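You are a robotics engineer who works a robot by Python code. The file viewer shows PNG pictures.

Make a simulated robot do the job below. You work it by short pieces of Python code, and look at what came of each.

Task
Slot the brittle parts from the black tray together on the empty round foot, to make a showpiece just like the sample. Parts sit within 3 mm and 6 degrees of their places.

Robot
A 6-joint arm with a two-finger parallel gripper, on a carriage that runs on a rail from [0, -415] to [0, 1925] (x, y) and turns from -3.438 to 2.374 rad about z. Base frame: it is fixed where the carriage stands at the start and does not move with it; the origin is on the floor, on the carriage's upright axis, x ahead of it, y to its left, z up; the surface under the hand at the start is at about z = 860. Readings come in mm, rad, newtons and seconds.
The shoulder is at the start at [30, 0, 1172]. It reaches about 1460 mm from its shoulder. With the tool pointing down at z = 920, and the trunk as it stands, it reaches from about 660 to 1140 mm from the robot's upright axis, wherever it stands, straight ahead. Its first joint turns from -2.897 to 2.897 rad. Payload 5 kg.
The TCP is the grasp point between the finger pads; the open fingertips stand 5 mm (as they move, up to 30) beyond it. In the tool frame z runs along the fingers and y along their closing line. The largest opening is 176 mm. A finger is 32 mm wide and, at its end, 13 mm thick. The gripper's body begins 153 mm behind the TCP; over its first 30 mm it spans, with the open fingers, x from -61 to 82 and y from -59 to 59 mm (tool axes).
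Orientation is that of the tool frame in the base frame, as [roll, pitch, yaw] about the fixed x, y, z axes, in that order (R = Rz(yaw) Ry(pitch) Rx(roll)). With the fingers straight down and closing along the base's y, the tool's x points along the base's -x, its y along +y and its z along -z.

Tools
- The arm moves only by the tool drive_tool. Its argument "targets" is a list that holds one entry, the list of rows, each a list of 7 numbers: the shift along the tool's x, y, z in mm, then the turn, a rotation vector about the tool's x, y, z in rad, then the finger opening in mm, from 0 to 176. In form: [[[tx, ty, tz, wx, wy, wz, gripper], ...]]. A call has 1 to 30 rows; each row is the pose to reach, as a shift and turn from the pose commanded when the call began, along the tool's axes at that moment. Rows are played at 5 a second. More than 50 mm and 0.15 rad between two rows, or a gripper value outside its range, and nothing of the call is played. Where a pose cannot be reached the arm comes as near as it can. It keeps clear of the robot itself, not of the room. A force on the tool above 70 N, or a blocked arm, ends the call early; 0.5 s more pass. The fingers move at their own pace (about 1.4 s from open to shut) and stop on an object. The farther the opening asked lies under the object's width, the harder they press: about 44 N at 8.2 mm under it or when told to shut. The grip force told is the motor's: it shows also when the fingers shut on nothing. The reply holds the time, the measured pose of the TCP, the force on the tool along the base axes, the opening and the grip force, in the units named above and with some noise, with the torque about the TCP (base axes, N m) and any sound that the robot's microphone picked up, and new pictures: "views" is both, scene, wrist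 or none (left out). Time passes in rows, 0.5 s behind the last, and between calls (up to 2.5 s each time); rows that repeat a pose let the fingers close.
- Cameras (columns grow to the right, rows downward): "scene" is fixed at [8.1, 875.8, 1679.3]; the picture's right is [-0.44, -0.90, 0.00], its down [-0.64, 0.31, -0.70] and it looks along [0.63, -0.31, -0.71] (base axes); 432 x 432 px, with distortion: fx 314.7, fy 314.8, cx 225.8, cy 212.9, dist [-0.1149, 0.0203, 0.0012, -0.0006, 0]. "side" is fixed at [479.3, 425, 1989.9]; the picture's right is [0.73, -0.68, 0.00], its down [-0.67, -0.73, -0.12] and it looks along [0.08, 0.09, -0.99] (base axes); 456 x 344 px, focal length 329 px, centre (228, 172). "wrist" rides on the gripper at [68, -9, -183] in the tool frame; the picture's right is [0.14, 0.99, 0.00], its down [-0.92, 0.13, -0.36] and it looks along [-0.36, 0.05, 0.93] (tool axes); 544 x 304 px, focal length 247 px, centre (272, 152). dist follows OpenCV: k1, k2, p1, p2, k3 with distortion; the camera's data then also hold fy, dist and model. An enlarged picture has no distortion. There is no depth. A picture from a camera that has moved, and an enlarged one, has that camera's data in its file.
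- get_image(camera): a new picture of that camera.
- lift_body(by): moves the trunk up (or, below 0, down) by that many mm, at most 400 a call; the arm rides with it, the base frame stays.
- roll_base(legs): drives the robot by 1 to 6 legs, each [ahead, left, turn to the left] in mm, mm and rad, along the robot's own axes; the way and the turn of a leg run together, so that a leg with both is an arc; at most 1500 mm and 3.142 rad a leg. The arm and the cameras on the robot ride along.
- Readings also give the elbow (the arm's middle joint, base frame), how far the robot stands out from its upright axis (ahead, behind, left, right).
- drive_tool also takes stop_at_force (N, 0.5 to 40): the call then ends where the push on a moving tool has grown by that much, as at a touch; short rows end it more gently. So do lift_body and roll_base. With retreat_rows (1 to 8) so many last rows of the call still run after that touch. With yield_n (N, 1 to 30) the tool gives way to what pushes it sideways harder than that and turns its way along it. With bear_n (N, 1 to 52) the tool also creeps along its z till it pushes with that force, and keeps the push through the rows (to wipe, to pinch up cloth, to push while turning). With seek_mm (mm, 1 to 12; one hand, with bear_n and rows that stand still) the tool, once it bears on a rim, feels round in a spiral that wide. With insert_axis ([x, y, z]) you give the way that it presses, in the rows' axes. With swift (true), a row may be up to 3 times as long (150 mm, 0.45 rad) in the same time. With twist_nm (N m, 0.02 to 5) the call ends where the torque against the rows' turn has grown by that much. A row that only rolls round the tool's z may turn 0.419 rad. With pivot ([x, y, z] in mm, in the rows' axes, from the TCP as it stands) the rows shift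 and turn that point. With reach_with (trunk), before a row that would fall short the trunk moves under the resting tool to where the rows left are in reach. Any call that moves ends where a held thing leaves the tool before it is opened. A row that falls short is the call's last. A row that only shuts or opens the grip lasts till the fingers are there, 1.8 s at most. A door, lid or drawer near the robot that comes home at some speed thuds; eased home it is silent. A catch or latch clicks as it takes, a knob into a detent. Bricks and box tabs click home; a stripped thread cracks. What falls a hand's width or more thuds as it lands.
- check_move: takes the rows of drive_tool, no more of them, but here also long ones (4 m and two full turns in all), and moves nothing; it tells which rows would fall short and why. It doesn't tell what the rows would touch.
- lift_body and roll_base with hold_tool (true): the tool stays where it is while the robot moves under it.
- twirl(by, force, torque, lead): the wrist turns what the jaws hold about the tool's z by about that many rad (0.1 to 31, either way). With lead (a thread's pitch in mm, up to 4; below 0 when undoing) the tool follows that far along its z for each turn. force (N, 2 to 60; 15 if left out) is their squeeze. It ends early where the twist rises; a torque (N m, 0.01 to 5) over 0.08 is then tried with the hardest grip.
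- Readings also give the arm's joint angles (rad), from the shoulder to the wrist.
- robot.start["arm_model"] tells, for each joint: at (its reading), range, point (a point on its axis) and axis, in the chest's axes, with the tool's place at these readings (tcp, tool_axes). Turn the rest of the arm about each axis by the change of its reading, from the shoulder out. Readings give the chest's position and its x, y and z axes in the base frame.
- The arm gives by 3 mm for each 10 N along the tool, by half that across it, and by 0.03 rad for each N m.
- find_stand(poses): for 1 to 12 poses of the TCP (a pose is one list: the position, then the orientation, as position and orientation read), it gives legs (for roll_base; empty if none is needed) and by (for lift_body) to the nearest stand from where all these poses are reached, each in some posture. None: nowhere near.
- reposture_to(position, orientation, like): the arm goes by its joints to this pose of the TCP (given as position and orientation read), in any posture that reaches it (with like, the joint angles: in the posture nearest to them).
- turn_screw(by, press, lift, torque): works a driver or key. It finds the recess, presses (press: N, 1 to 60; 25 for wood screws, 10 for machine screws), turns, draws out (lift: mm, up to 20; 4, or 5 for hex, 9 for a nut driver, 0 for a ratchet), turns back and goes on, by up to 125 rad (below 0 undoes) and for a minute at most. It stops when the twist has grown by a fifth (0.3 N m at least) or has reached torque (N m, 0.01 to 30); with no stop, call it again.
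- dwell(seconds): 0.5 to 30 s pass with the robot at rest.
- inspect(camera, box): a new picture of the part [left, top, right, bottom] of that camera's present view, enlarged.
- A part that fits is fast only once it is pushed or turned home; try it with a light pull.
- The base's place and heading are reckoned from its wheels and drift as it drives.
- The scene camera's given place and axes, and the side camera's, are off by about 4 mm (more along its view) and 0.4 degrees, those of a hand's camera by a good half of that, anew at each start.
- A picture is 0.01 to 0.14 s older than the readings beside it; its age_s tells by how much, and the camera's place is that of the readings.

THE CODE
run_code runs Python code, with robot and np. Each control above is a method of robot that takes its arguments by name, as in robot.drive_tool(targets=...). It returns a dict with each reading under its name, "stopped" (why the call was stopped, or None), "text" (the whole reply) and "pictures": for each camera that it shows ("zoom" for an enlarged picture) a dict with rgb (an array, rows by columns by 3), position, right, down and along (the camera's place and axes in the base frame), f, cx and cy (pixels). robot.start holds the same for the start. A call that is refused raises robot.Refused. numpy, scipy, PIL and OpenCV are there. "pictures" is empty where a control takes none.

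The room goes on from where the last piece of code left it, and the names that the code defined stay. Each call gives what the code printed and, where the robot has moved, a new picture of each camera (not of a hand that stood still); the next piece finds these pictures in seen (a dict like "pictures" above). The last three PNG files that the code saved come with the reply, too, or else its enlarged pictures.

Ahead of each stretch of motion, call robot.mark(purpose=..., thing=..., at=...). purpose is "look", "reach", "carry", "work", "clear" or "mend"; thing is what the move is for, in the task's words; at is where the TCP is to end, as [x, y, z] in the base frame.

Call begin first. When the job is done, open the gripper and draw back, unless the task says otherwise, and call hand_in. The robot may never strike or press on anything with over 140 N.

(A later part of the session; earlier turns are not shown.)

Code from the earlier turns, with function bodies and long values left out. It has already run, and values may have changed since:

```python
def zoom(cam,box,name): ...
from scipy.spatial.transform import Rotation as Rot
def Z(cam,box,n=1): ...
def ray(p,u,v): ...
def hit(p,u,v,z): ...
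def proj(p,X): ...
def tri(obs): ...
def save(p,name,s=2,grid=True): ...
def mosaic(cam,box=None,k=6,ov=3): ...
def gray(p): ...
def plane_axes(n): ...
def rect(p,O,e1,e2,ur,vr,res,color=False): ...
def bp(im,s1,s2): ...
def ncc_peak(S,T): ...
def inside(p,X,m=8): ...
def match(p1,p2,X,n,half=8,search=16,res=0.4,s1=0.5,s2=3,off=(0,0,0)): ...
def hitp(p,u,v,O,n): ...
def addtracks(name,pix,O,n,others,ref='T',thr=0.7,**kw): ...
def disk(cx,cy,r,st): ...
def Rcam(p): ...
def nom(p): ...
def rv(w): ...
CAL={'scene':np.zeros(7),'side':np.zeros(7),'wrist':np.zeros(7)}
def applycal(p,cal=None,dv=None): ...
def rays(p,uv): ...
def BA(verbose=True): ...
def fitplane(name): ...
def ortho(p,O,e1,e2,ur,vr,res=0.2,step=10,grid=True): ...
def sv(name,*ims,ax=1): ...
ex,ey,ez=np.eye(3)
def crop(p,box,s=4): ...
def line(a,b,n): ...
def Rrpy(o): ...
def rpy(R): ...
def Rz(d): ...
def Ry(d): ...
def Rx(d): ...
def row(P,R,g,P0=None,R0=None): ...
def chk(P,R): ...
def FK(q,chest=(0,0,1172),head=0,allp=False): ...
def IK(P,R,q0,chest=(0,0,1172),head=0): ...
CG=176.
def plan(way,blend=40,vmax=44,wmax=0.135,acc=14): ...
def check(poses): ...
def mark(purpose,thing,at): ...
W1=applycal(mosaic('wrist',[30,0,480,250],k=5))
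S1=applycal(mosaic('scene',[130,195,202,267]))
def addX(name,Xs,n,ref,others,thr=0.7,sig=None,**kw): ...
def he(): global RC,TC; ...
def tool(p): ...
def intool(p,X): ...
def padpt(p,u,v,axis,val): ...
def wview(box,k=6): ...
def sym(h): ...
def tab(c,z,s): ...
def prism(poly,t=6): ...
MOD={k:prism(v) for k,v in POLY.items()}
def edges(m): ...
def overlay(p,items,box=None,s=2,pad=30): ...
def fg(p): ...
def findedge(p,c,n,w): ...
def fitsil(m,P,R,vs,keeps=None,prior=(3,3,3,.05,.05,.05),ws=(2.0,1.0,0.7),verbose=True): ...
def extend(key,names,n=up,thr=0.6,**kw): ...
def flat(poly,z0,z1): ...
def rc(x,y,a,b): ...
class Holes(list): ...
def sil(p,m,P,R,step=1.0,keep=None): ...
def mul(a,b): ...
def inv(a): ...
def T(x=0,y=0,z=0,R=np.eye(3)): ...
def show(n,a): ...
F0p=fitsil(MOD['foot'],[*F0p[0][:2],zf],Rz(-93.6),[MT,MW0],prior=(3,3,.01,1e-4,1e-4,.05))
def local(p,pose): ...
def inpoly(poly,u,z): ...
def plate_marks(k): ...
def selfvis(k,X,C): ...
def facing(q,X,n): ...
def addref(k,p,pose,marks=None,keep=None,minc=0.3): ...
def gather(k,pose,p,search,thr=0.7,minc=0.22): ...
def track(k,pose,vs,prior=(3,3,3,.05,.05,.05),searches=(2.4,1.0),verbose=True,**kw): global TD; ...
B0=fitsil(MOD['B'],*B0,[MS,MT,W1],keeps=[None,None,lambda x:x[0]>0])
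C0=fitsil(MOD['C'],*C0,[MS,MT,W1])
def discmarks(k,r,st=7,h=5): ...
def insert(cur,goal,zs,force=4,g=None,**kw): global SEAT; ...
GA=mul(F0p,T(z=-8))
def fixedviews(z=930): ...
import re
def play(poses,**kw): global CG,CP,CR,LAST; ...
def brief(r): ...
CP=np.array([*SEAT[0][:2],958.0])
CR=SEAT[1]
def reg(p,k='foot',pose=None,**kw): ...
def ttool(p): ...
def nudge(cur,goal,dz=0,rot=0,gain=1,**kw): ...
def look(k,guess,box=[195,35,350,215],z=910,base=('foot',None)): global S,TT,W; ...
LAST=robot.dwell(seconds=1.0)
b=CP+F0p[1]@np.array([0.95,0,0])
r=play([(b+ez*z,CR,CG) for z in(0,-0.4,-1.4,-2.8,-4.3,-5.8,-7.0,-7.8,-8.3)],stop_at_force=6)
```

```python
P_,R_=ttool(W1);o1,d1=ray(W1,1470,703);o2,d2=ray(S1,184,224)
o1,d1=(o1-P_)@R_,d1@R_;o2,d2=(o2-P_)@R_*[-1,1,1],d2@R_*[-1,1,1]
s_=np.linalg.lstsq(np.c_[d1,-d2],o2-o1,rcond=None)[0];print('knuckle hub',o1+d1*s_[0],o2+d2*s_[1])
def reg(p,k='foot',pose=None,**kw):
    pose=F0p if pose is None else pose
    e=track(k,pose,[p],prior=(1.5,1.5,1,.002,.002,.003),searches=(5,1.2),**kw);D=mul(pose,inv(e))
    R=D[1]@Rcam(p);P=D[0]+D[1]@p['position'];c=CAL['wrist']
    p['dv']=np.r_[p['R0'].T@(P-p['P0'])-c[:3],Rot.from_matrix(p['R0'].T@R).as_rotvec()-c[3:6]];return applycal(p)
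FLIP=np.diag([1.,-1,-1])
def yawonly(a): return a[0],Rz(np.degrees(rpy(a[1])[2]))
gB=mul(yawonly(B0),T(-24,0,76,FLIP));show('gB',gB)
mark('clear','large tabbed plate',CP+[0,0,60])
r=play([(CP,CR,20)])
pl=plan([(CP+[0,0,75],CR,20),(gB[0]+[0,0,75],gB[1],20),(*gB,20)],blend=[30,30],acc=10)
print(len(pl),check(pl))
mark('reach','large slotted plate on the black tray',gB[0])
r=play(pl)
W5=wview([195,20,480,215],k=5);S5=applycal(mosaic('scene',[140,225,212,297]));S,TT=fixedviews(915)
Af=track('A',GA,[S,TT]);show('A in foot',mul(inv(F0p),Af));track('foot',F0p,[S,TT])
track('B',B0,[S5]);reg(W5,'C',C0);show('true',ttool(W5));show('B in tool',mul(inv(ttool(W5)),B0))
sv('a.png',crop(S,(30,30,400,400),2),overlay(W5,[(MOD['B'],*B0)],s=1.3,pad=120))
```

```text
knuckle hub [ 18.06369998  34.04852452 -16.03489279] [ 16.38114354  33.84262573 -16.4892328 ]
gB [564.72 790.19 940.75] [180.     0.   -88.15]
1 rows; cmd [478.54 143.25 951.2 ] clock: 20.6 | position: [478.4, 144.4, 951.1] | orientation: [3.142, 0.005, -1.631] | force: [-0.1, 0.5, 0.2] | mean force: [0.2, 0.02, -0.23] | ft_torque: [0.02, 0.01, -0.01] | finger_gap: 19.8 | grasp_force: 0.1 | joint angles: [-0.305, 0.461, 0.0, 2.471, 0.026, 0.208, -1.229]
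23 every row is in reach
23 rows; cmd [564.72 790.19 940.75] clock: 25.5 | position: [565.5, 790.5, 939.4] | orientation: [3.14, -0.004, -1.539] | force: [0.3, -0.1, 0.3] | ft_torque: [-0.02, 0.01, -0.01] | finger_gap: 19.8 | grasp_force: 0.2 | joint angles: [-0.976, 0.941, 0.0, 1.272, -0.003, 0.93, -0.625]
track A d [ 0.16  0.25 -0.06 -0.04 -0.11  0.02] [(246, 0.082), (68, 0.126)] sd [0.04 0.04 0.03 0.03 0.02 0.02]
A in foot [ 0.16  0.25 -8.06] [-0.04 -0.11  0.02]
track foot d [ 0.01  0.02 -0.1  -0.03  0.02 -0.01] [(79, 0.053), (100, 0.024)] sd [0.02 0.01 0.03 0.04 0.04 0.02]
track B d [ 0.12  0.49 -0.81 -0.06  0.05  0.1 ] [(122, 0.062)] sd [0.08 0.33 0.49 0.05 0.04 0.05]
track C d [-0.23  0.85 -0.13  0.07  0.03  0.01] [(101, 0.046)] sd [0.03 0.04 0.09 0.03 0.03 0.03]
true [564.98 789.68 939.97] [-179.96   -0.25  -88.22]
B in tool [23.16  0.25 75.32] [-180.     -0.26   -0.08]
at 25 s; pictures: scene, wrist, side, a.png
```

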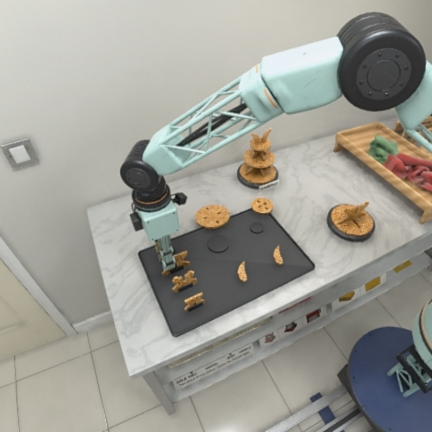

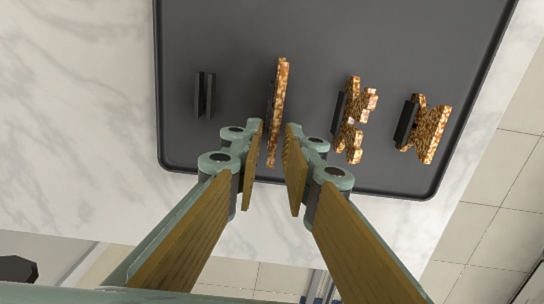

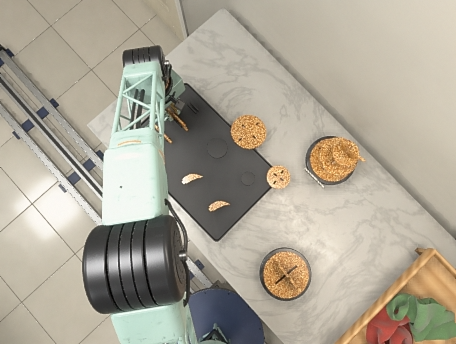

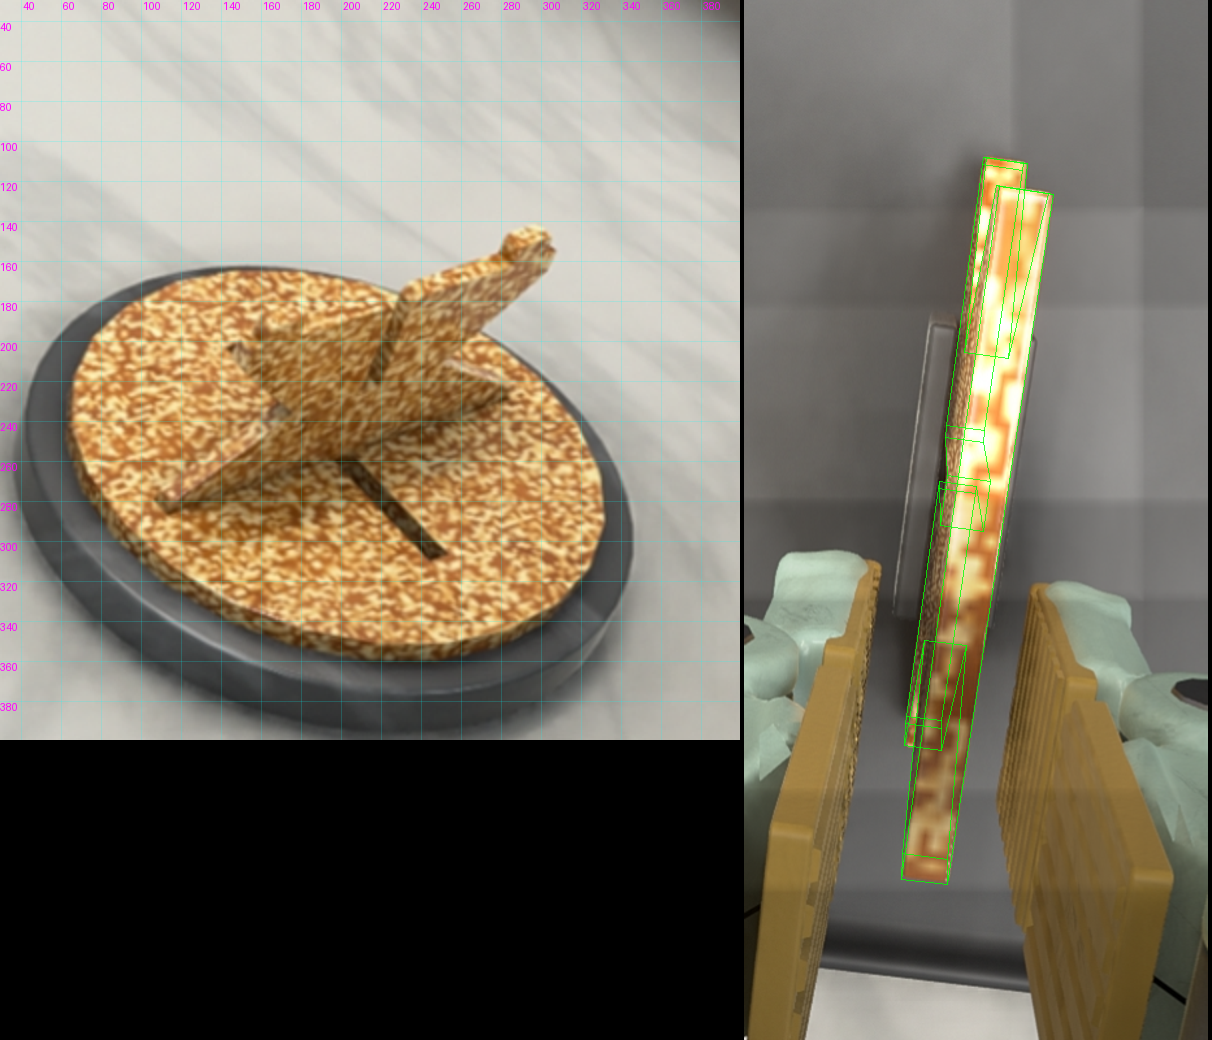

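```python
Bw=fitsil(MOD['B'],*B0,[W5],prior=(.3,.3,.05,.001,.001,.003),ws=(.7,.5));print(addref('B',W5,Bw))
addref('C',W5,C0,keep=lambda X:abs(X[0])>28 or X[2]>20)
r=play([(CP,CR,3)])
W6=wview([225,40,316,185]);Bh=track('B',mul(ttool(W6),mul(inv(ttool(W5)),B0)),[W6],prior=(1,1,.3,.01,.003,.01));inhB=mul(inv(ttool(W6)),Bh);show('in hand',inhB)
GB=mul(F0p,T(0.08,0.25,-8,Rz(-90)))
tg=mul(GB,inv((inhB[0],FLIP)));show('seat',tg)
def carry(tg,h,lift=85,over=45,slow=(9.5,7.3,5.5,4,2.8),g=None,via=None):
    g=CG if g is None else g
    way=[(CP+ez*lift,CR,g)]+(via or [])+[(tg[0]+ez*(h+12+over),tg[1],g),(tg[0]+ez*(h+12.5),tg[1],g)]
    return plan(way,blend=[40]+[80]*len(via or [])+[22],acc=10)+[(tg[0]+ez*(h+z),tg[1],g) for z in slow]
pl=carry(tg,70);print(len(pl),check(pl))
assert r['finger_gap']>4.5 and len(pl)<=30
mark('carry','large slotted plate across the first plate on the round foot',tg[0])
r=play(pl)
def look(k,guess,others=(),box=[195,25,350,215],z=930,base=('foot',None)):
    global W,S,TT
    W=applycal(mosaic('wrist',box));S,TT=fixedviews(z);reg(W,*base);out=[]
    for kk,g in((k,guess),)+tuple(others):
        ps=track(kk,g,[W,S,TT],searches=(3.6,1.));show(kk+' in foot',mul(inv(F0p),ps));out.append(ps)
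    show('cmd',(CP,CR));show('true',ttool(W));return out if others else out[0]
B1,Af=look('B',mul(GB,T(z=72.8)),[('A',Af)],z=960);show('B vs goal',mul(inv(GB),B1));show('in hand',mul(inv(ttool(W)),B1))
it=[(MOD['B'],*B1),(MOD['A'],*Af)]
sv('a.png',overlay(W,it,s=1),overlay(S,it,s=3))
```

```text
fit [565.54 766.02 864.74] [  0.11  -0.02 -88.14] dil [-0.04] [(186, 0.056)] sd [0.03 0.02 0.05 0.03 0.04 0.02]
25
1 rows; cmd [564.72 790.19 940.75] clock: 26.2 | position: [565.5, 790.4, 939.6] | orientation: [3.14, -0.004, -1.539] | force: [-0.2, 0.4, -0.2] | mean force: [-0.26, 0.23, 0.02] | ft_torque: [0.0, -0.02, 0.01] | finger_gap: 6.3 | grasp_force: 42.5 | joint angles: [-0.976, 0.941, 0.0, 1.274, -0.003, 0.93, -0.625]
track B d [ 0.13 -0.01  0.01 -0.46 -0.03  0.02] [(54, 0.151)] sd [0.06 0.08 0.16 0.06 0.05 0.06]
in hand [23.28  0.26 75.31] [179.54  -0.24  -0.1 ]
seat [502.3  141.83 955.74] [-180.      0.    176.42]
27 would fall short: row 13, 14, 15, 16, 17, 18, 19, 20, 21, 22, 23, 24, 25, 26, 27, 28 (row 13: the arm would meet the robot's body; short by 22.0 mm and 0.052 rad; another posture of the arm reaches the last pose; with reach_with the robot looks for a place from which the rows are in reach)
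27 rows; cmd [ 502.3   141.83 1028.54] clock: 29.3 | position: [528.6, 420.4, 1058.5] | orientation: [3.141, -0.006, -2.491] | force: [0.2, 0.2, -0.8] | ft_torque: [-0.06, 0.03, 0.0] | finger_gap: 6.3 | grasp_force: 42.2 | joint angles: [-0.698, 0.459, 0.0, 2.019, 0.002, 0.667, 0.049] | out of reach, approached as far as the arm can: row 13 (row 13: the arm would meet the robot's body; short by 25.0 mm and 0.07 rad)
track foot d [0. 0. 0. 0. 0. 0.] [0] sd [1.5  1.5  1.   0.11 0.11 0.17]
track B d [ 1.04  0.32  0.27  2.04 -0.81  1.92] [0, (4, 0.113), (1, 0.012)] sd [0.18 0.31 0.48 0.52 0.26 0.27]
B in foot [ 0.4  -0.79 65.07] [  2.03  -0.84 -88.1 ]
track A d [ 0.02  0.   -0.04 -0.   -0.    0.  ] [0, (246, 0.078), (59, 0.108)] sd [0.04 0.04 0.03 0.03 0.02 0.02]
A in foot [ 0.18  0.25 -8.1 ] [-0.04 -0.11  0.03]
cmd [ 502.3   141.83 1028.54] [-180.      0.    176.42]
true [ 528.64  420.45 1058.22] [-179.93   -0.32 -142.72]
B vs goal [ 1.04  0.32 73.07] [ 2.04 -0.81  1.92]
in hand [ 207.56 -189.76  106.12] [-178.23    0.63   38.96]
Traceback (most recent call last):
  File "code30", line 23, in <module>
    sv('a.png',overlay(W,it,s=1),overlay(S,it,s=3))
               ~~~~~~~^^^^^^^^^^
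  File "code17", line 16, in overlay
    l,t,r,b=[int(v) for v in box];im=Image.fromarray(p['rgb']).crop((l,t,r,b)).resize((int((r-l)*s),int((b-t)*s)),Image.BICUBIC);d=ImageDraw.Draw(im,'RGBA')
                                     ~~~~~~~~~~~~~~~~~~~~~~~~~~~~~~^^^^^^^^^^^
ValueError: Coordinate 'right' is less than 'left'
at 29 s; pictures: scene, wrist, side, 311_zoom.png, 312_zoom.png, 313_zoom.png
```

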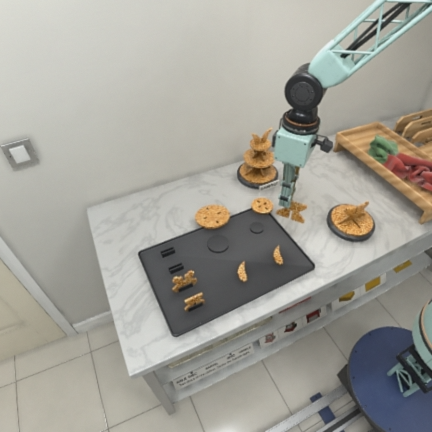

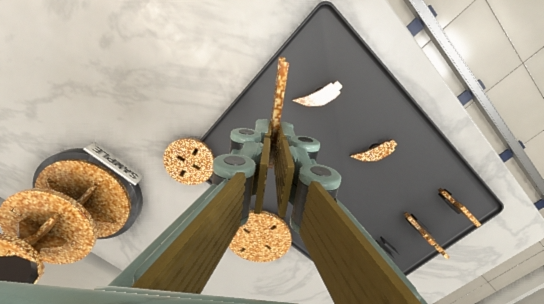

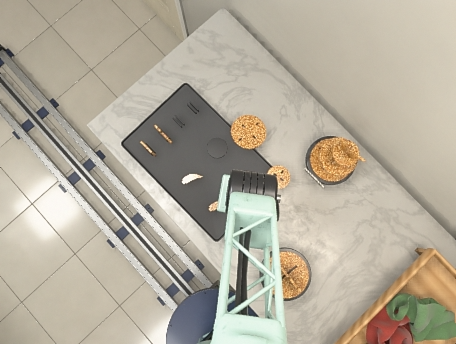

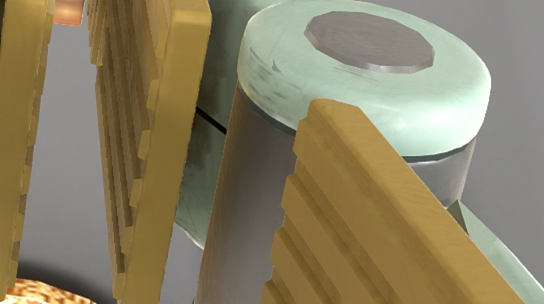

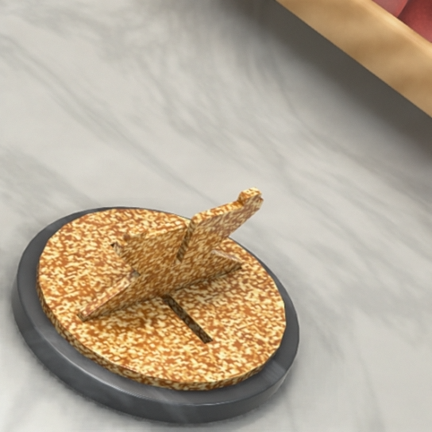

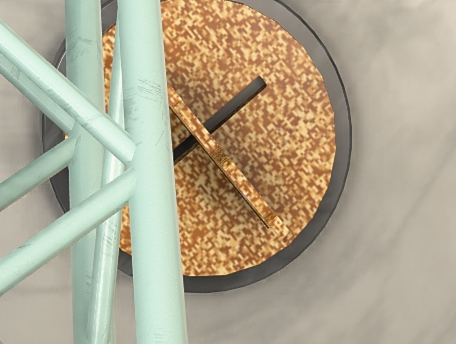

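```python
print(r['text'],r['stopped'])
CP=np.array(r['position']);CR=Rrpy(r['orientation'])
def yawR(y): return Rz(y)@FLIP
print('direct',chk(tg[0]+ez*127,tg[1]))
for y in(-90,-120,-135,-150,-165,-183.6):
    print(y,'here:',chk(CP,yawR(y))[:90],'| foot:',chk(tg[0]+ez*110,yawR(y))[:110])
for d in([0,-30,0],[30,0,0],[-30,0,0],[0,0,-30],[0,0,30],[20,-30,0]): print(d,chk(CP+d,CR)[:120])
```

```text
clock: 29.3
position: [528.6, 420.4, 1058.5]
orientation: [3.141, -0.006, -2.491]
force: [0.2, 0.2, -0.8]
ft_torque: [-0.06, 0.03, 0.0]
finger_gap: 6.3
grasp_force: 42.2
joint angles: [-0.698, 0.459, 0.0, 2.019, 0.002, 0.667, 0.049]
elbow: [279.0, 212.5, 1736.7]
out of reach, approached as far as the arm can: row 13 (row 13: the arm would meet the robot's body; short by 25.0 mm and 0.07 rad)
joints allow a turn about the tool's z of: [2.967, 0.0]
trunk travel left (down, up): [-139.0, 211.0]
robot x, y, heading: [1.4, 1.7, -0.0]
stands out: [603.0, 247.0, 2155.0, 645.0]
chest position: [0.7, 2.1, 1171.7]
chest axes: [[1.0, 0.0002, -0.0001], [-0.0002, 1.0, -0.0002], [0.0001, 0.0002, 1.0]] None
direct would fall short: row 1 (row 1: the arm would meet the robot's body; short by 281.0 mm and 0.716 rad; another posture of the arm reaches the last pose; with reach_with the robot looks for a place from which the rows are in reach)
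-90 here: would fall short: row 1 (row 1: the arm would meet the robot's body; short by 0.0 mm and 0 | foot: would fall short: row 1 (row 1: the arm would meet the robot's body; short by 280.0 mm and 0.925 rad; another 
-120 here: would fall short: row 1 (row 1: the arm would meet the robot's body; short by 0.0 mm and 0 | foot: would fall short: row 1 (row 1: the arm would meet the robot's body; short by 280.0 mm and 0.401 rad; another 
-135 here: would fall short: row 1 (row 1: the arm would meet the robot's body; short by 0.0 mm and 0 | foot: would fall short: row 1 (row 1: the arm would meet the robot's body; short by 280.0 mm and 0.122 rad; another 
-150 here: would fall short: row 1 (row 1: the arm would meet the robot's body; short by 0.0 mm and 0 | foot: would fall short: row 1 (row 1: the arm would meet the robot's body; short by 280.0 mm and 0.122 rad; another 
-165 here: would fall short: row 1 (row 1: the arm would meet the robot's body; short by 0.0 mm and 0 | foot: would fall short: row 1 (row 1: the arm would meet the robot's body; short by 280.0 mm and 0.401 rad; another 
-183.6 here: would fall short: row 1 (row 1: the arm would meet the robot's body; short by 0.0 mm and 0 | foot: would fall short: row 1 (row 1: the arm would meet the robot's body; short by 280.0 mm and 0.716 rad; another 
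[0, -30, 0] would fall short: row 1 (row 1: the arm would meet the robot's body; short by 30.0 mm and 0.0 rad; the last pose is in r
[30, 0, 0] every row is in reach
[-30, 0, 0] would fall short: row 1 (row 1: the arm would meet the robot's body; short by 30.0 mm and 0.0 rad; the last pose is in r
[0, 0, -30] every row is in reach
[0, 0, 30] would fall short: row 1 (row 1: the arm would meet the robot's body; short by 30.0 mm and 0.0 rad; the last pose is in r
[20, -30, 0] every row is in reach
at 29 s; pictures: scene, wrist, side
```

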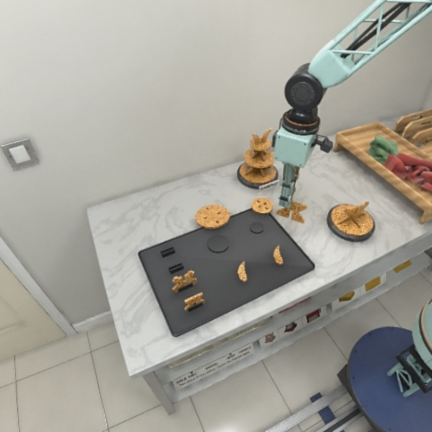

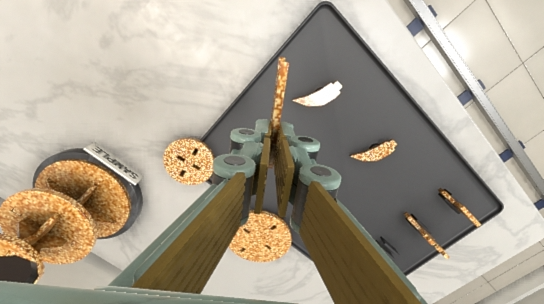

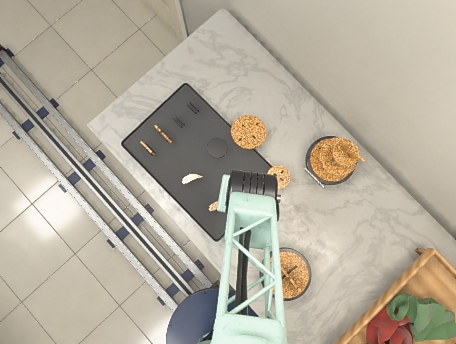

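```python
q_now=np.array(r['joint angles'])
def chkw(way): return robot.check_move(targets=[[row(P,R,CG) for P,R in way]])['text']
print(chk(CP+[0,-30,0],CR))
for az in(10,17,25,32,40,48):
    out=[]
    for rad in(500,560,620,680):
        u=np.array([np.cos(np.radians(az)),np.sin(np.radians(az)),0])
        R=yawR(az-180)
        t_=chkw([(np.array([620,490,1058]),CR),(u*800+ez*1080,R),(u*rad+ez*1080,R)]);m=re.search(r'short by ([\d.]+)',t_)
        out.append('ok' if 'every' in t_ else t_[18:26]+m.group(1))
    print(az,out)
for y in(-3.6,-45,-93.6,-135,-183.6,-230,-273.6):
    mid=(y-142.7)/2
    print(y,[chkw([(np.array([620,490,1058]),CR),(np.array([720,380,1058]),yawR(mid)),(np.array([780,230,z]),yawR(y)),(np.array([480,143,z]),yawR(y))])[:100] for z in(960,1100)])
```

```text
would fall short: row 1 (row 1: the arm would meet the robot's body; short by 30.0 mm and 0.0 rad; the last pose is in reach with the trunk moved by 50.0 mm; with reach_with the robot looks for a place from which the rows are in reach)
10 ['ok', 'ok', 'ok', 'ok']
17 ['ok', 'ok', 'ok', 'ok']
25 ['ok', 'ok', 'ok', 'ok']
32 ['row 3 (r139.0', 'row 3 (r78.0', 'row 3 (r18.0', 'ok']
40 ['row 3 (r206.0', 'row 3 (r147.0', 'row 3 (r87.0', 'row 3 (r28.0']
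48 ['row 3 (r235.0', 'row 3 (r174.0', 'row 3 (r116.0', 'row 3 (r56.0']
-3.6 ['every row is in reach', 'every row is in reach']
-45 ['every row is in reach', 'every row is in reach']
-93.6 ['every row is in reach', 'every row is in reach']
-135 ['every row is in reach', 'every row is in reach']
-183.6 ['every row is in reach', 'every row is in reach']
-230 ['every row is in reach', 'every row is in reach']
-273.6 ['every row is in reach', 'every row is in reach']
at 29 s; pictures: scene, wrist, side
```

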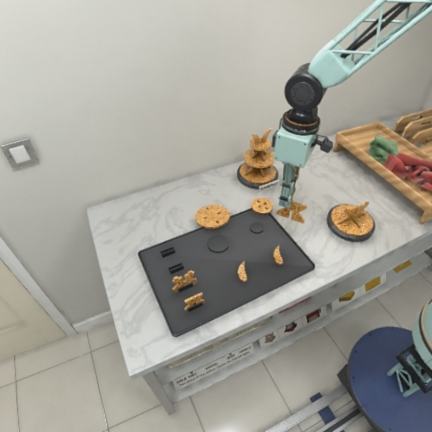

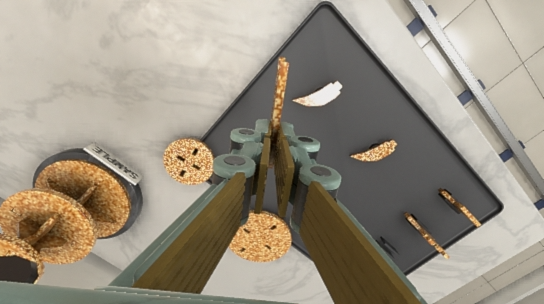

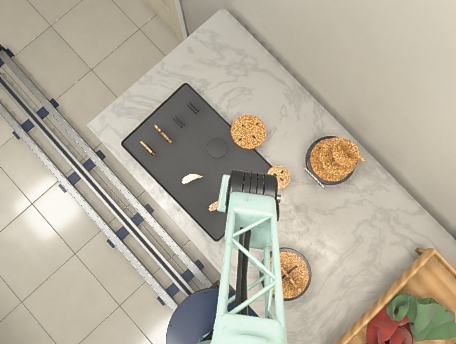

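```python
W7=applycal(mosaic('wrist',[0,70,410,270],k=5))
def go(pl,**kw):
    c=check(pl)
    assert 'every row' in c,c
    r=play(pl,**kw)
    assert 'out of reach' not in r['text']
    return r
pl=plan([([575,350,1055],yawR(-155),3),([560,240,1066],yawR(-172),3),(tg[0]+ez*118,tg[1],3),(tg[0]+ez*82.5,tg[1],3)],blend=[40,50,20],acc=10)+[(tg[0]+ez*(70+z),tg[1],3) for z in(9.5,7.3,5.5,4,2.8)]
mark('carry','large slotted plate across the first plate on the round foot',tg[0])
r=go(pl)
B1,Af=look('B',mul(GB,T(z=72.8)),[('A',Af)],z=960);show('B vs goal',mul(inv(GB),B1));show('in hand',mul(inv(ttool(W)),B1))
it=[(MOD['B'],*B1),(MOD['A'],*Af)]
sv('a.png',overlay(W,it,s=1),overlay(S,it,s=3))
```

```text
18 rows; cmd [ 502.3   141.83 1028.54] clock: 33.2 | position: [502.7, 141.7, 1026.5] | orientation: [3.137, 0.006, 3.086] | force: [0.4, -0.3, 0.0] | ft_torque: [-0.03, 0.02, -0.01] | finger_gap: 6.3 | grasp_force: 42.6 | joint angles: [-0.29, 0.337, 0.0, 2.382, 0.003, 0.417, 0.344]
track foot d [-3.19  0.68  0.15  0.05 -0.07 -0.06] [(59, 0.025)] sd [0.01 0.01 0.08 0.08 0.09 0.01]
track B d [-1.64  1.16 -1.9  -0.48  0.5   0.14] [(46, 0.23), (164, 0.102), (73, 0.125)] sd [0.02 0.03 0.02 0.03 0.02 0.03]
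B in foot [ 1.24  1.89 62.9 ] [ -0.48   0.5  -89.86]
track A d [-0.08  0.03  0.06  0.09  0.04 -0.03] [(75, 0.129), (177, 0.081), (38, 0.132)] sd [0.02 0.02 0.02 0.02 0.02 0.02]
A in foot [ 0.1   0.28 -8.04] [ 0.05 -0.06 -0.  ]
cmd [ 502.3   141.83 1028.54] [-180.      0.    176.42]
true [ 503.39  140.65 1026.72] [179.76   0.25 176.65]
B vs goal [-1.64  1.16 70.9 ] [-0.48  0.5   0.14]
in hand [23.13 -0.02 75.29] [179.77  -0.26   0.09]
at 33 s; pictures: scene, wrist, side, a.png
```

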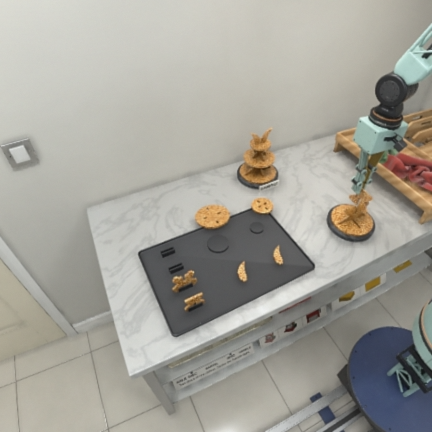

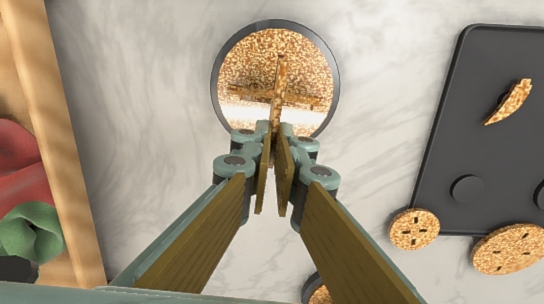

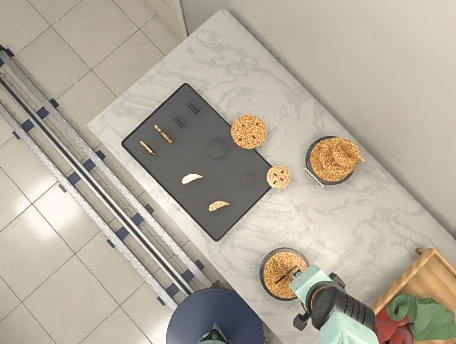

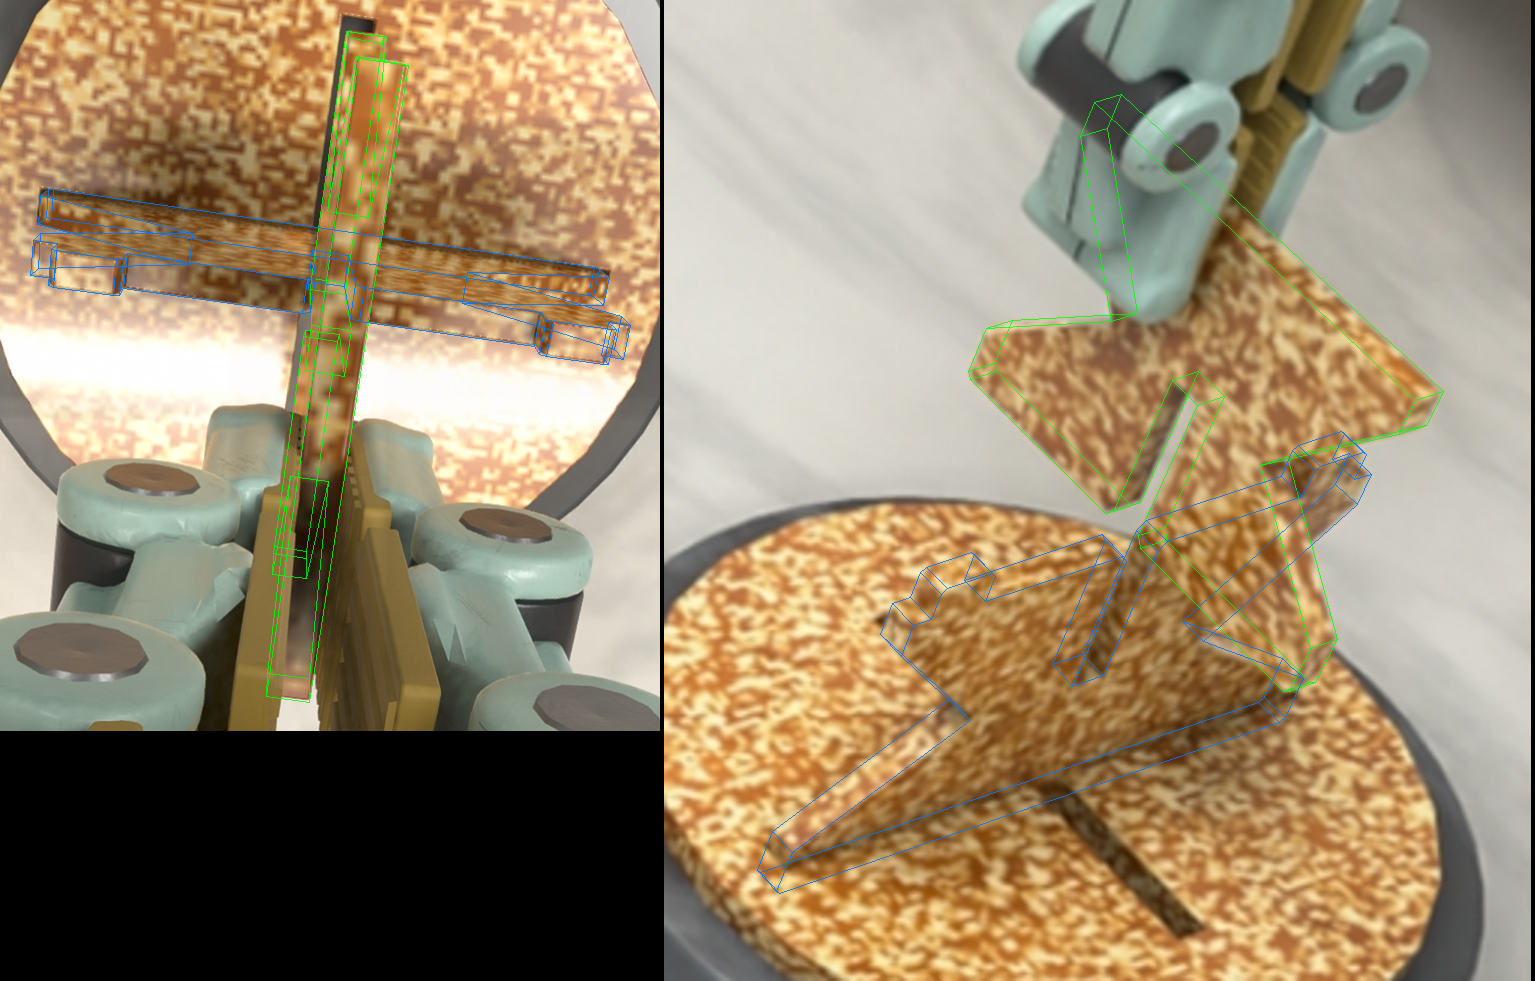

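```python
r=insert(B1,GB,[70.6,69.8,69.0],force=3)
B2,Af=look('B',mul(GB,T(z=69)),[('A',Af)],z=960);show('B vs goal',mul(inv(GB),B2));show('in hand',mul(inv(ttool(W)),B2))
sv('a.png',crop(S,(60,60,400,400),2))
```

```text
3 rows; cmd [ 501.46  143.63 1026.44] clock: 34.1 | position: [502.6, 143.3, 1023.2] | orientation: [-3.135, -0.003, 3.077] | force: [0.4, 1.3, -0.3] | ft_torque: [0.01, -0.04, -0.01] | finger_gap: 6.3 | grasp_force: 42.1 | joint angles: [-0.297, 0.346, 0.0, 2.375, -0.012, 0.426, 0.372]
track foot d [-1.79 -0.15  0.06 -0.   -0.04 -0.07] [(53, 0.021)] sd [0.02 0.01 0.1  0.09 0.1  0.02]
track B d [-0.62  0.05 -0.12  0.17 -0.02 -0.27] [(48, 0.177), (165, 0.101), (76, 0.137)] sd [0.02 0.03 0.02 0.03 0.02 0.03]
B in foot [ 0.13  0.87 60.88] [  0.17  -0.02 -90.27]
track A d [-0.   -0.02 -0.01 -0.04  0.    0.01] [(78, 0.112), (171, 0.079), (39, 0.114)] sd [0.02 0.02 0.02 0.02 0.02 0.02]
A in foot [ 0.1   0.27 -8.05] [ 0.01 -0.06  0.01]
cmd [ 501.46  143.63 1026.44] [-179.52   -0.5   176.27]
true [ 503.29  142.49 1024.76] [-179.63   -0.27  176.27]
B vs goal [-0.62  0.05 68.88] [ 0.17 -0.02 -0.27]
in hand [23.26 -0.08 75.56] [179.8   -0.26   0.13]
at 34 s; pictures: scene, wrist, side, a.png
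```

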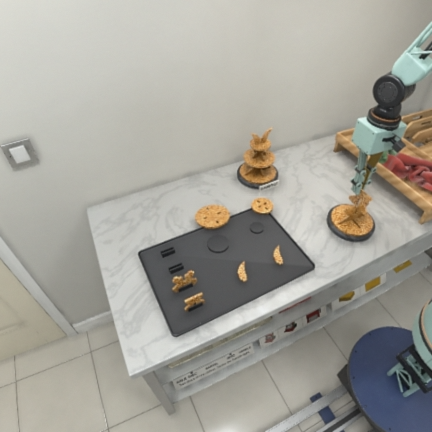

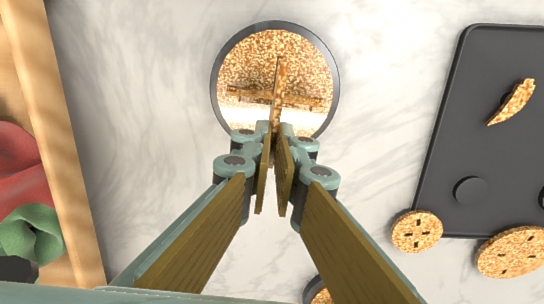

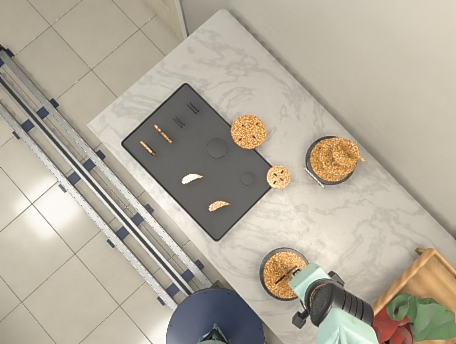

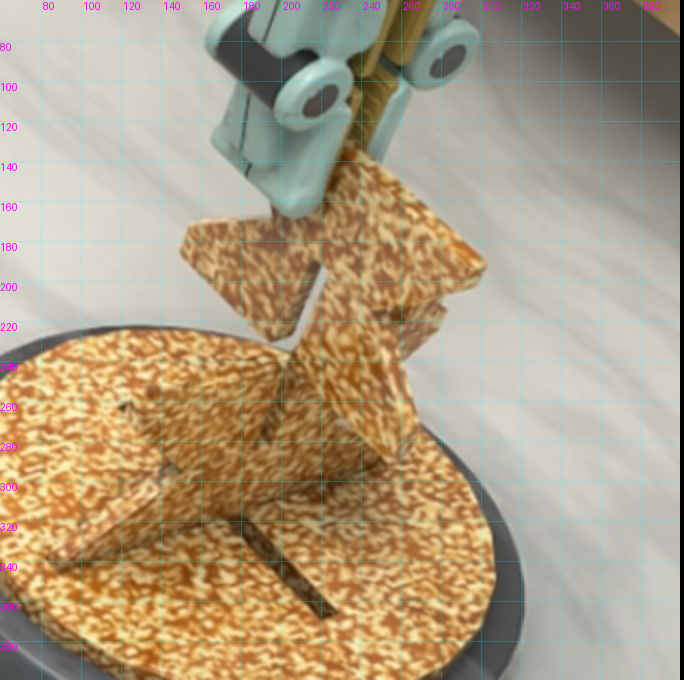

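```python
def slide(cur,goal,zs,force=4,rot=0.,gain=1.,extra=(0,0,0),**kw):
    d=(goal[0]-cur[0])*[gain,gain,1]+np.array(extra);Rw=rv(Rot.from_matrix(goal[1]@cur[1].T).as_rotvec()*rot);b=cur[0]+d+Rw@(CP-cur[0]);R=Rw@CR
    global SEAT,ZOFF;SEAT=(b,R);ZOFF=LAST['position'][2]-(cur[0][2]-goal[0][2])
    return play([(b+ez*z,R,CG) for z in zs],stop_at_force=force,**kw)
r=slide(B2,GB,[68,66.8,65,62.5,59]+list(np.arange(55,15,-4.4))+[12.5,10.7,9.5])
h=r['position'][2]-ZOFF;print(h)
B3,Af=look('B',mul(GB,T(z=h)),[('A',Af)],z=930);show('B vs goal',mul(inv(GB),B3));show('in hand',mul(inv(ttool(W)),B3))
sv('a.png',crop(S,(60,60,400,400),2),crop(W,(100,50,850,750),1))
```

```text
18 rows; cmd [500.85 143.71 967.06] clock: 38.1 | position: [501.4, 144.0, 963.7] | orientation: [-3.135, -0.003, 3.077] | force: [0.1, 0.4, -0.5] | ft_torque: [0.01, -0.05, 0.0] | finger_gap: 6.3 | grasp_force: 41.8 | joint angles: [-0.298, 0.449, 0.0, 2.416, -0.019, 0.283, 0.382]
9.37967784598959
track foot d [-1.89  0.06  0.37 -0.02 -0.06  0.08] [(53, 0.02)] sd [0.02 0.01 0.08 0.09 0.08 0.02]
track B d [ 0.45 -0.46 -0.08  0.31  0.08 -0.3 ] [(48, 0.187), (131, 0.109), (64, 0.154)] sd [0.03 0.05 0.02 0.03 0.03 0.05]
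B in foot [-0.38 -0.2   1.3 ] [  0.31   0.08 -90.3 ]
track A d [-0.46 -0.1   0.03  0.06  0.03 -0.15] [(62, 0.147), (169, 0.082), (27, 0.139)] sd [0.02 0.02 0.02 0.02 0.02 0.02]
A in foot [-0.36  0.17 -8.02] [ 0.08 -0.03 -0.14]
cmd [500.85 143.71 967.06] [-179.52   -0.5   176.27]
true [502.08 143.18 964.89] [-179.66   -0.15  176.28]
B vs goal [ 0.45 -0.46  9.3 ] [ 0.31  0.08 -0.3 ]
in hand [23.23 -0.23 75.22] [179.98  -0.23   0.17]
at 38 s; pictures: scene, wrist, side, a.png
```

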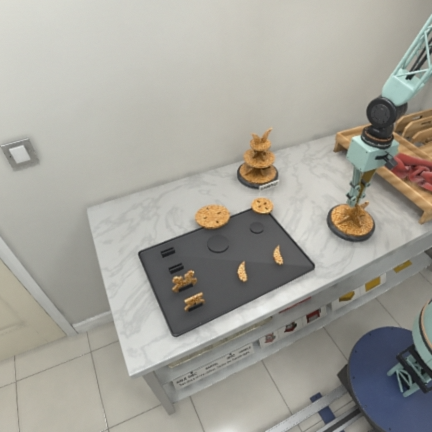

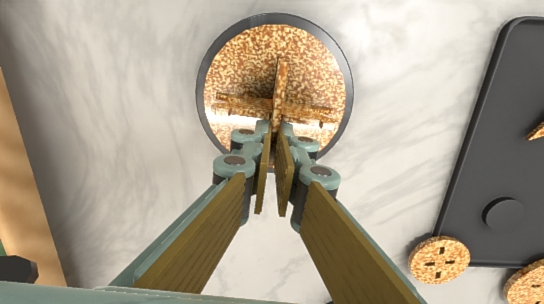

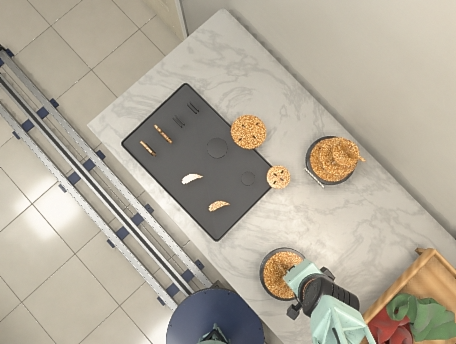

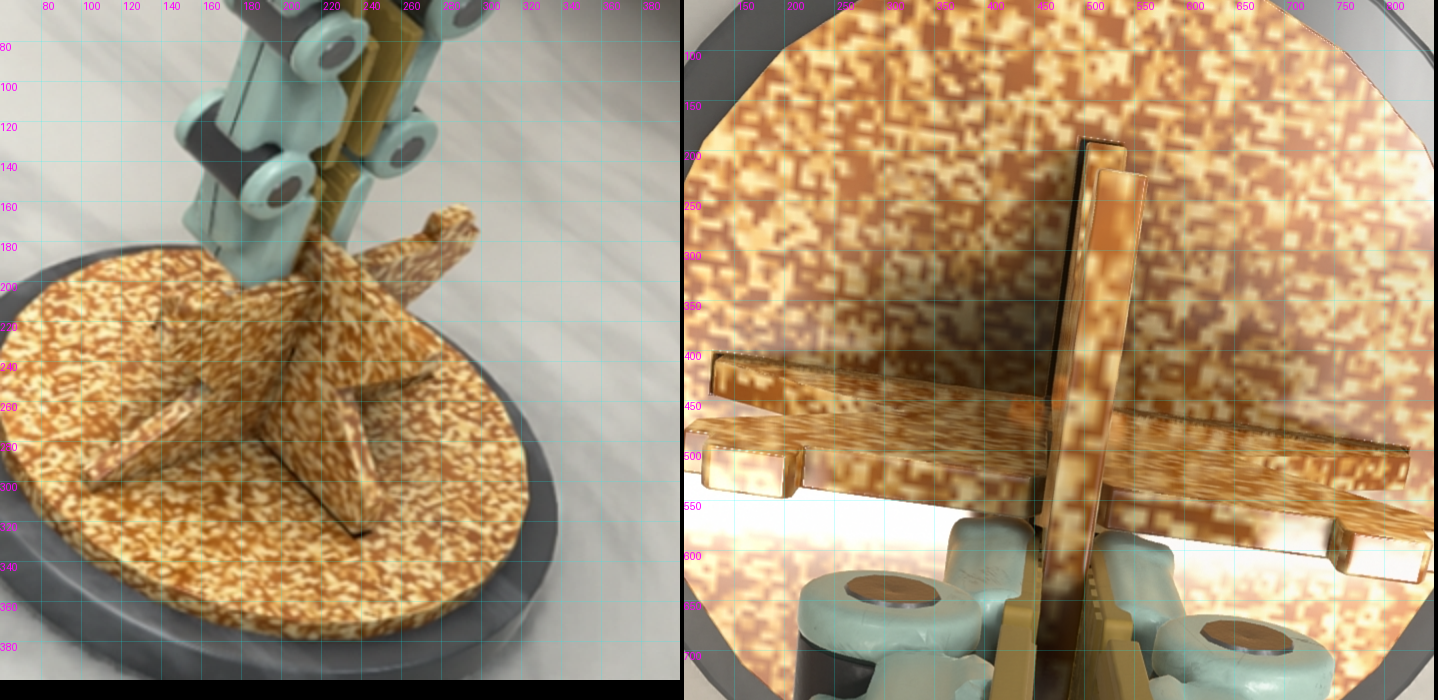

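```python
GB=mul(F0p,T(0,0,-8,Rz(-90)))
B3y=(B3[0],Rz(np.degrees(rpy(B3[1])[2])))
r=slide(B3y,GB,[9.1,8.8,8.5,8.1,7.5,6.5,5,3.5,2,.9,.1,-.4],rot=1,gain=1.2,force=5)
h=r['position'][2]-ZOFF;print(h)
B4,Af=look('B',mul(GB,T(z=h)),[('A',Af)],z=930);show('B vs goal',mul(inv(GB),B4));show('in hand',mul(inv(ttool(W)),B4))
sv('a.png',crop(S,(60,60,400,400),2),crop(W,(100,50,850,750),1))
```

```text
12 rows; cmd [501.06 143.36 963.7 ] clock: 40.2 | position: [502.9, 142.5, 963.7] | orientation: [-3.135, -0.003, 3.077] | force: [-0.5, 0.4, 1.3] | ft_torque: [0.01, -0.02, -0.02] | finger_gap: 6.3 | grasp_force: 41.9 | joint angles: [-0.297, 0.452, 0.0, 2.416, -0.017, 0.281, 0.377] | stopped in row 8: the force on the tool changed by as much as was asked; the commanded pose now lies on the row's line, as far along as the tool got
9.295093028544443
track foot d [-0.68 -0.79  0.19  0.01 -0.1   0.08] [(54, 0.021)] sd [0.01 0.01 0.07 0.09 0.08 0.01]
track B d [-0.29  0.8  -1.25  0.38  0.   -0.25] [(49, 0.165), (131, 0.115), (67, 0.182)] sd [0.03 0.05 0.02 0.03 0.03 0.05]
B in foot [0.8  0.29 0.04] [  0.38   0.   -90.25]
track A d [ 0.57 -0.03  0.   -0.06 -0.01 -0.03] [(61, 0.133), (169, 0.083), (30, 0.156)] sd [0.02 0.03 0.02 0.02 0.02 0.02]
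A in foot [ 0.22  0.14 -8.02] [ 0.02 -0.04 -0.17]
cmd [501.06 143.36 963.7 ] [-179.52   -0.49  176.57]
true [502.68 142.07 963.52] [-179.62   -0.28  176.29]
B vs goal [-0.29  0.8   8.04] [ 0.38  0.   -0.25]
in hand [23.25 -0.28 75.17] [-180.     -0.28    0.13]
at 40 s; pictures: scene, wrist, side, a.png
```

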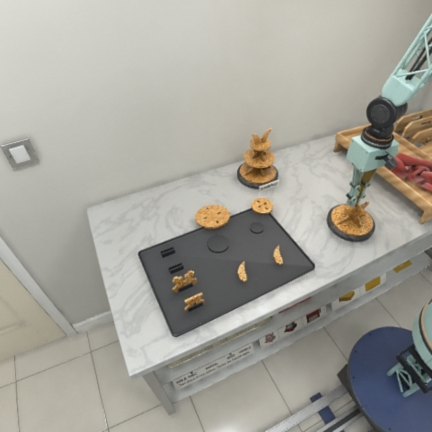

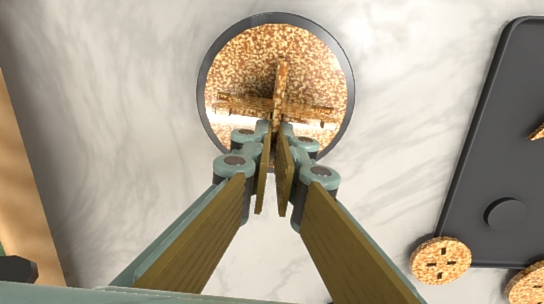

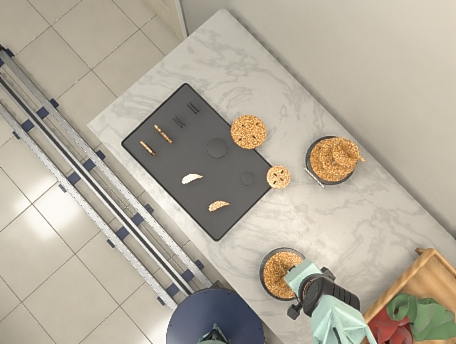

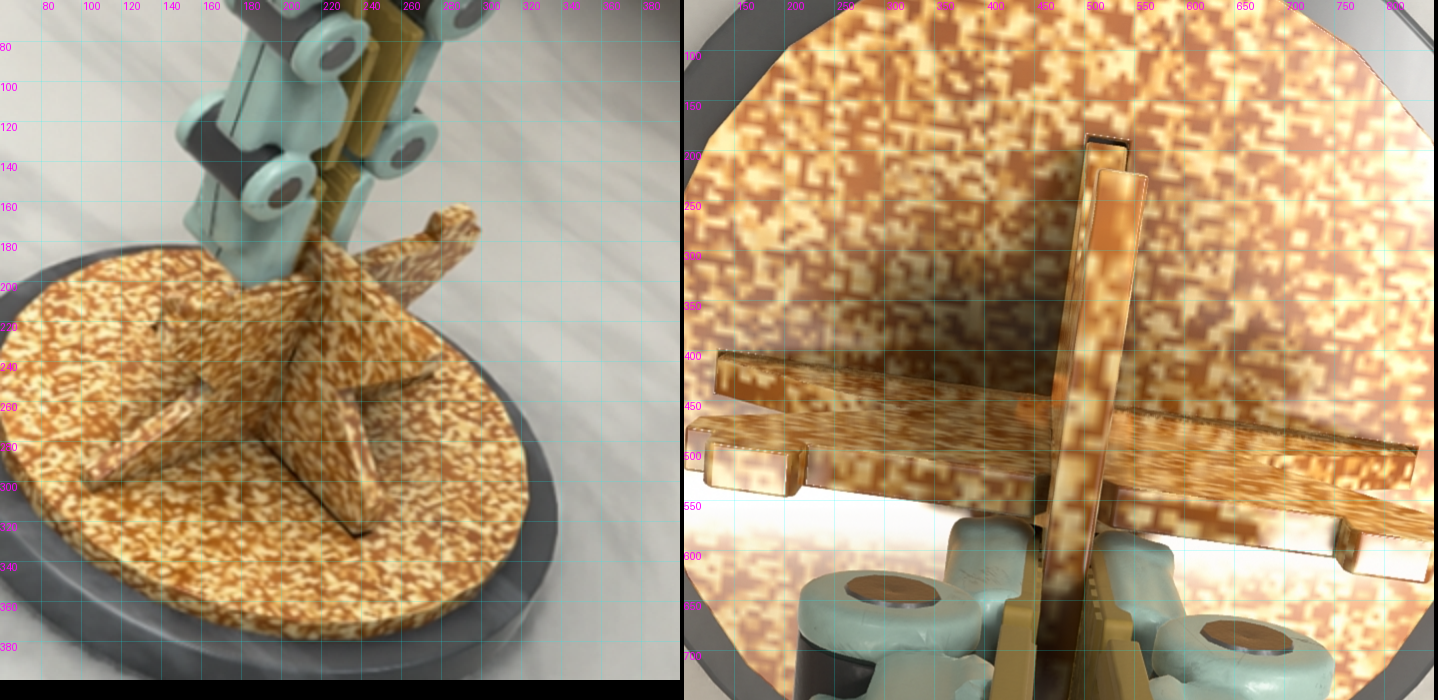

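```python
def wipe(cur,goal,h0,over=0.25,pre=0.7,force=6,zs=None,**kw):
    """slide over the lip under a light preload, then go down to the seat"""
    d=goal[0]-cur[0];b=CP+d;l=d*[1,1,0];u=l/np.linalg.norm(l)
    rows=[(b-l*.7+ez*(h0-pre*.5)),(b-l*.4+ez*(h0-pre)),(b-l*.1+ez*(h0-pre)),(b+u*over*.6+ez*(h0-pre-.1)),(b+u*over+ez*(h0-pre-.3)),(b+u*over*.5+ez*(h0-pre-1.))]
    rows+=[b+ez*z for z in(zs or (h0-3,h0-4.5,2,.9,.1,-.5))]
    return play([(p,CR,CG) for p in rows],stop_at_force=force,**kw)
def look(k,inh,others=(),box=[195,25,350,215],z=930,base=('foot',None),goal=None):
    global W,S,TT,INH
    W=applycal(mosaic('wrist',box));S,TT=fixedviews(z);reg(W,*base);out=[]
    for kk,g in((k,mul(ttool(W),inh)),)+tuple(others):
        ps=track(kk,g,[W,S,TT],searches=(2.6,1.));show(kk+' in foot',mul(inv(F0p),ps));out.append(ps)
    INH=mul(inv(ttool(W)),out[0]);show('cmd',(CP,CR));show('true',ttool(W));show('in hand',INH)
    if goal is not None: show('>>> vs goal',mul(inv(goal),out[0]))
    return out if others else out[0]
INH=mul(inv(ttool(W)),B4)
r=wipe(B4,GB,8.04,over=0.1)
B5,Af=look('B',INH,[('A',Af)],goal=GB)
sv('a.png',crop(S,(60,60,400,400),2),crop(W,(100,50,850,750),1))
```

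```text
12 rows; cmd [500.83 144.18 955.16] clock: 42.8 | position: [502.0, 144.2, 956.2] | orientation: [-3.132, -0.004, 3.078] | force: [0.3, -1.8, -0.2] | ft_torque: [-0.1, -0.05, -0.02] | finger_gap: 6.3 | grasp_force: 42.2 | joint angles: [-0.302, 0.468, 0.0, 2.417, -0.033, 0.265, 0.396]
track foot d [-1.65  0.02 -0.13 -0.01 -0.07 -0.05] [(53, 0.018)] sd [0.02 0.01 0.08 0.09 0.08 0.02]
track B d [ 0.03  0.08 -0.    0.09 -0.    0.04] [(47, 0.157), (118, 0.112), (60, 0.16)] sd [0.03 0.05 0.03 0.04 0.03 0.05]
B in foot [-0.09  0.11 -7.93] [  0.7   -0.07 -90.14]
track A d [-0.66 -0.1  -0.01 -0.02  0.    0.09] [(64, 0.149), (182, 0.09), (25, 0.186)] sd [0.02 0.02 0.02 0.02 0.02 0.02]
A in foot [-0.44  0.04 -8.03] [ 0.   -0.03 -0.08]
cmd [500.83 144.18 955.16] [-179.52   -0.49  176.57]
true [502.71 143.35 955.52] [-179.39   -0.35  176.36]
in hand [23.28 -0.35 75.17] [-179.91   -0.28    0.08]
>>> vs goal [-0.11 -0.09  0.07] [ 0.7  -0.07 -0.14]
at 43 s; pictures: scene, wrist, side, a.png
```

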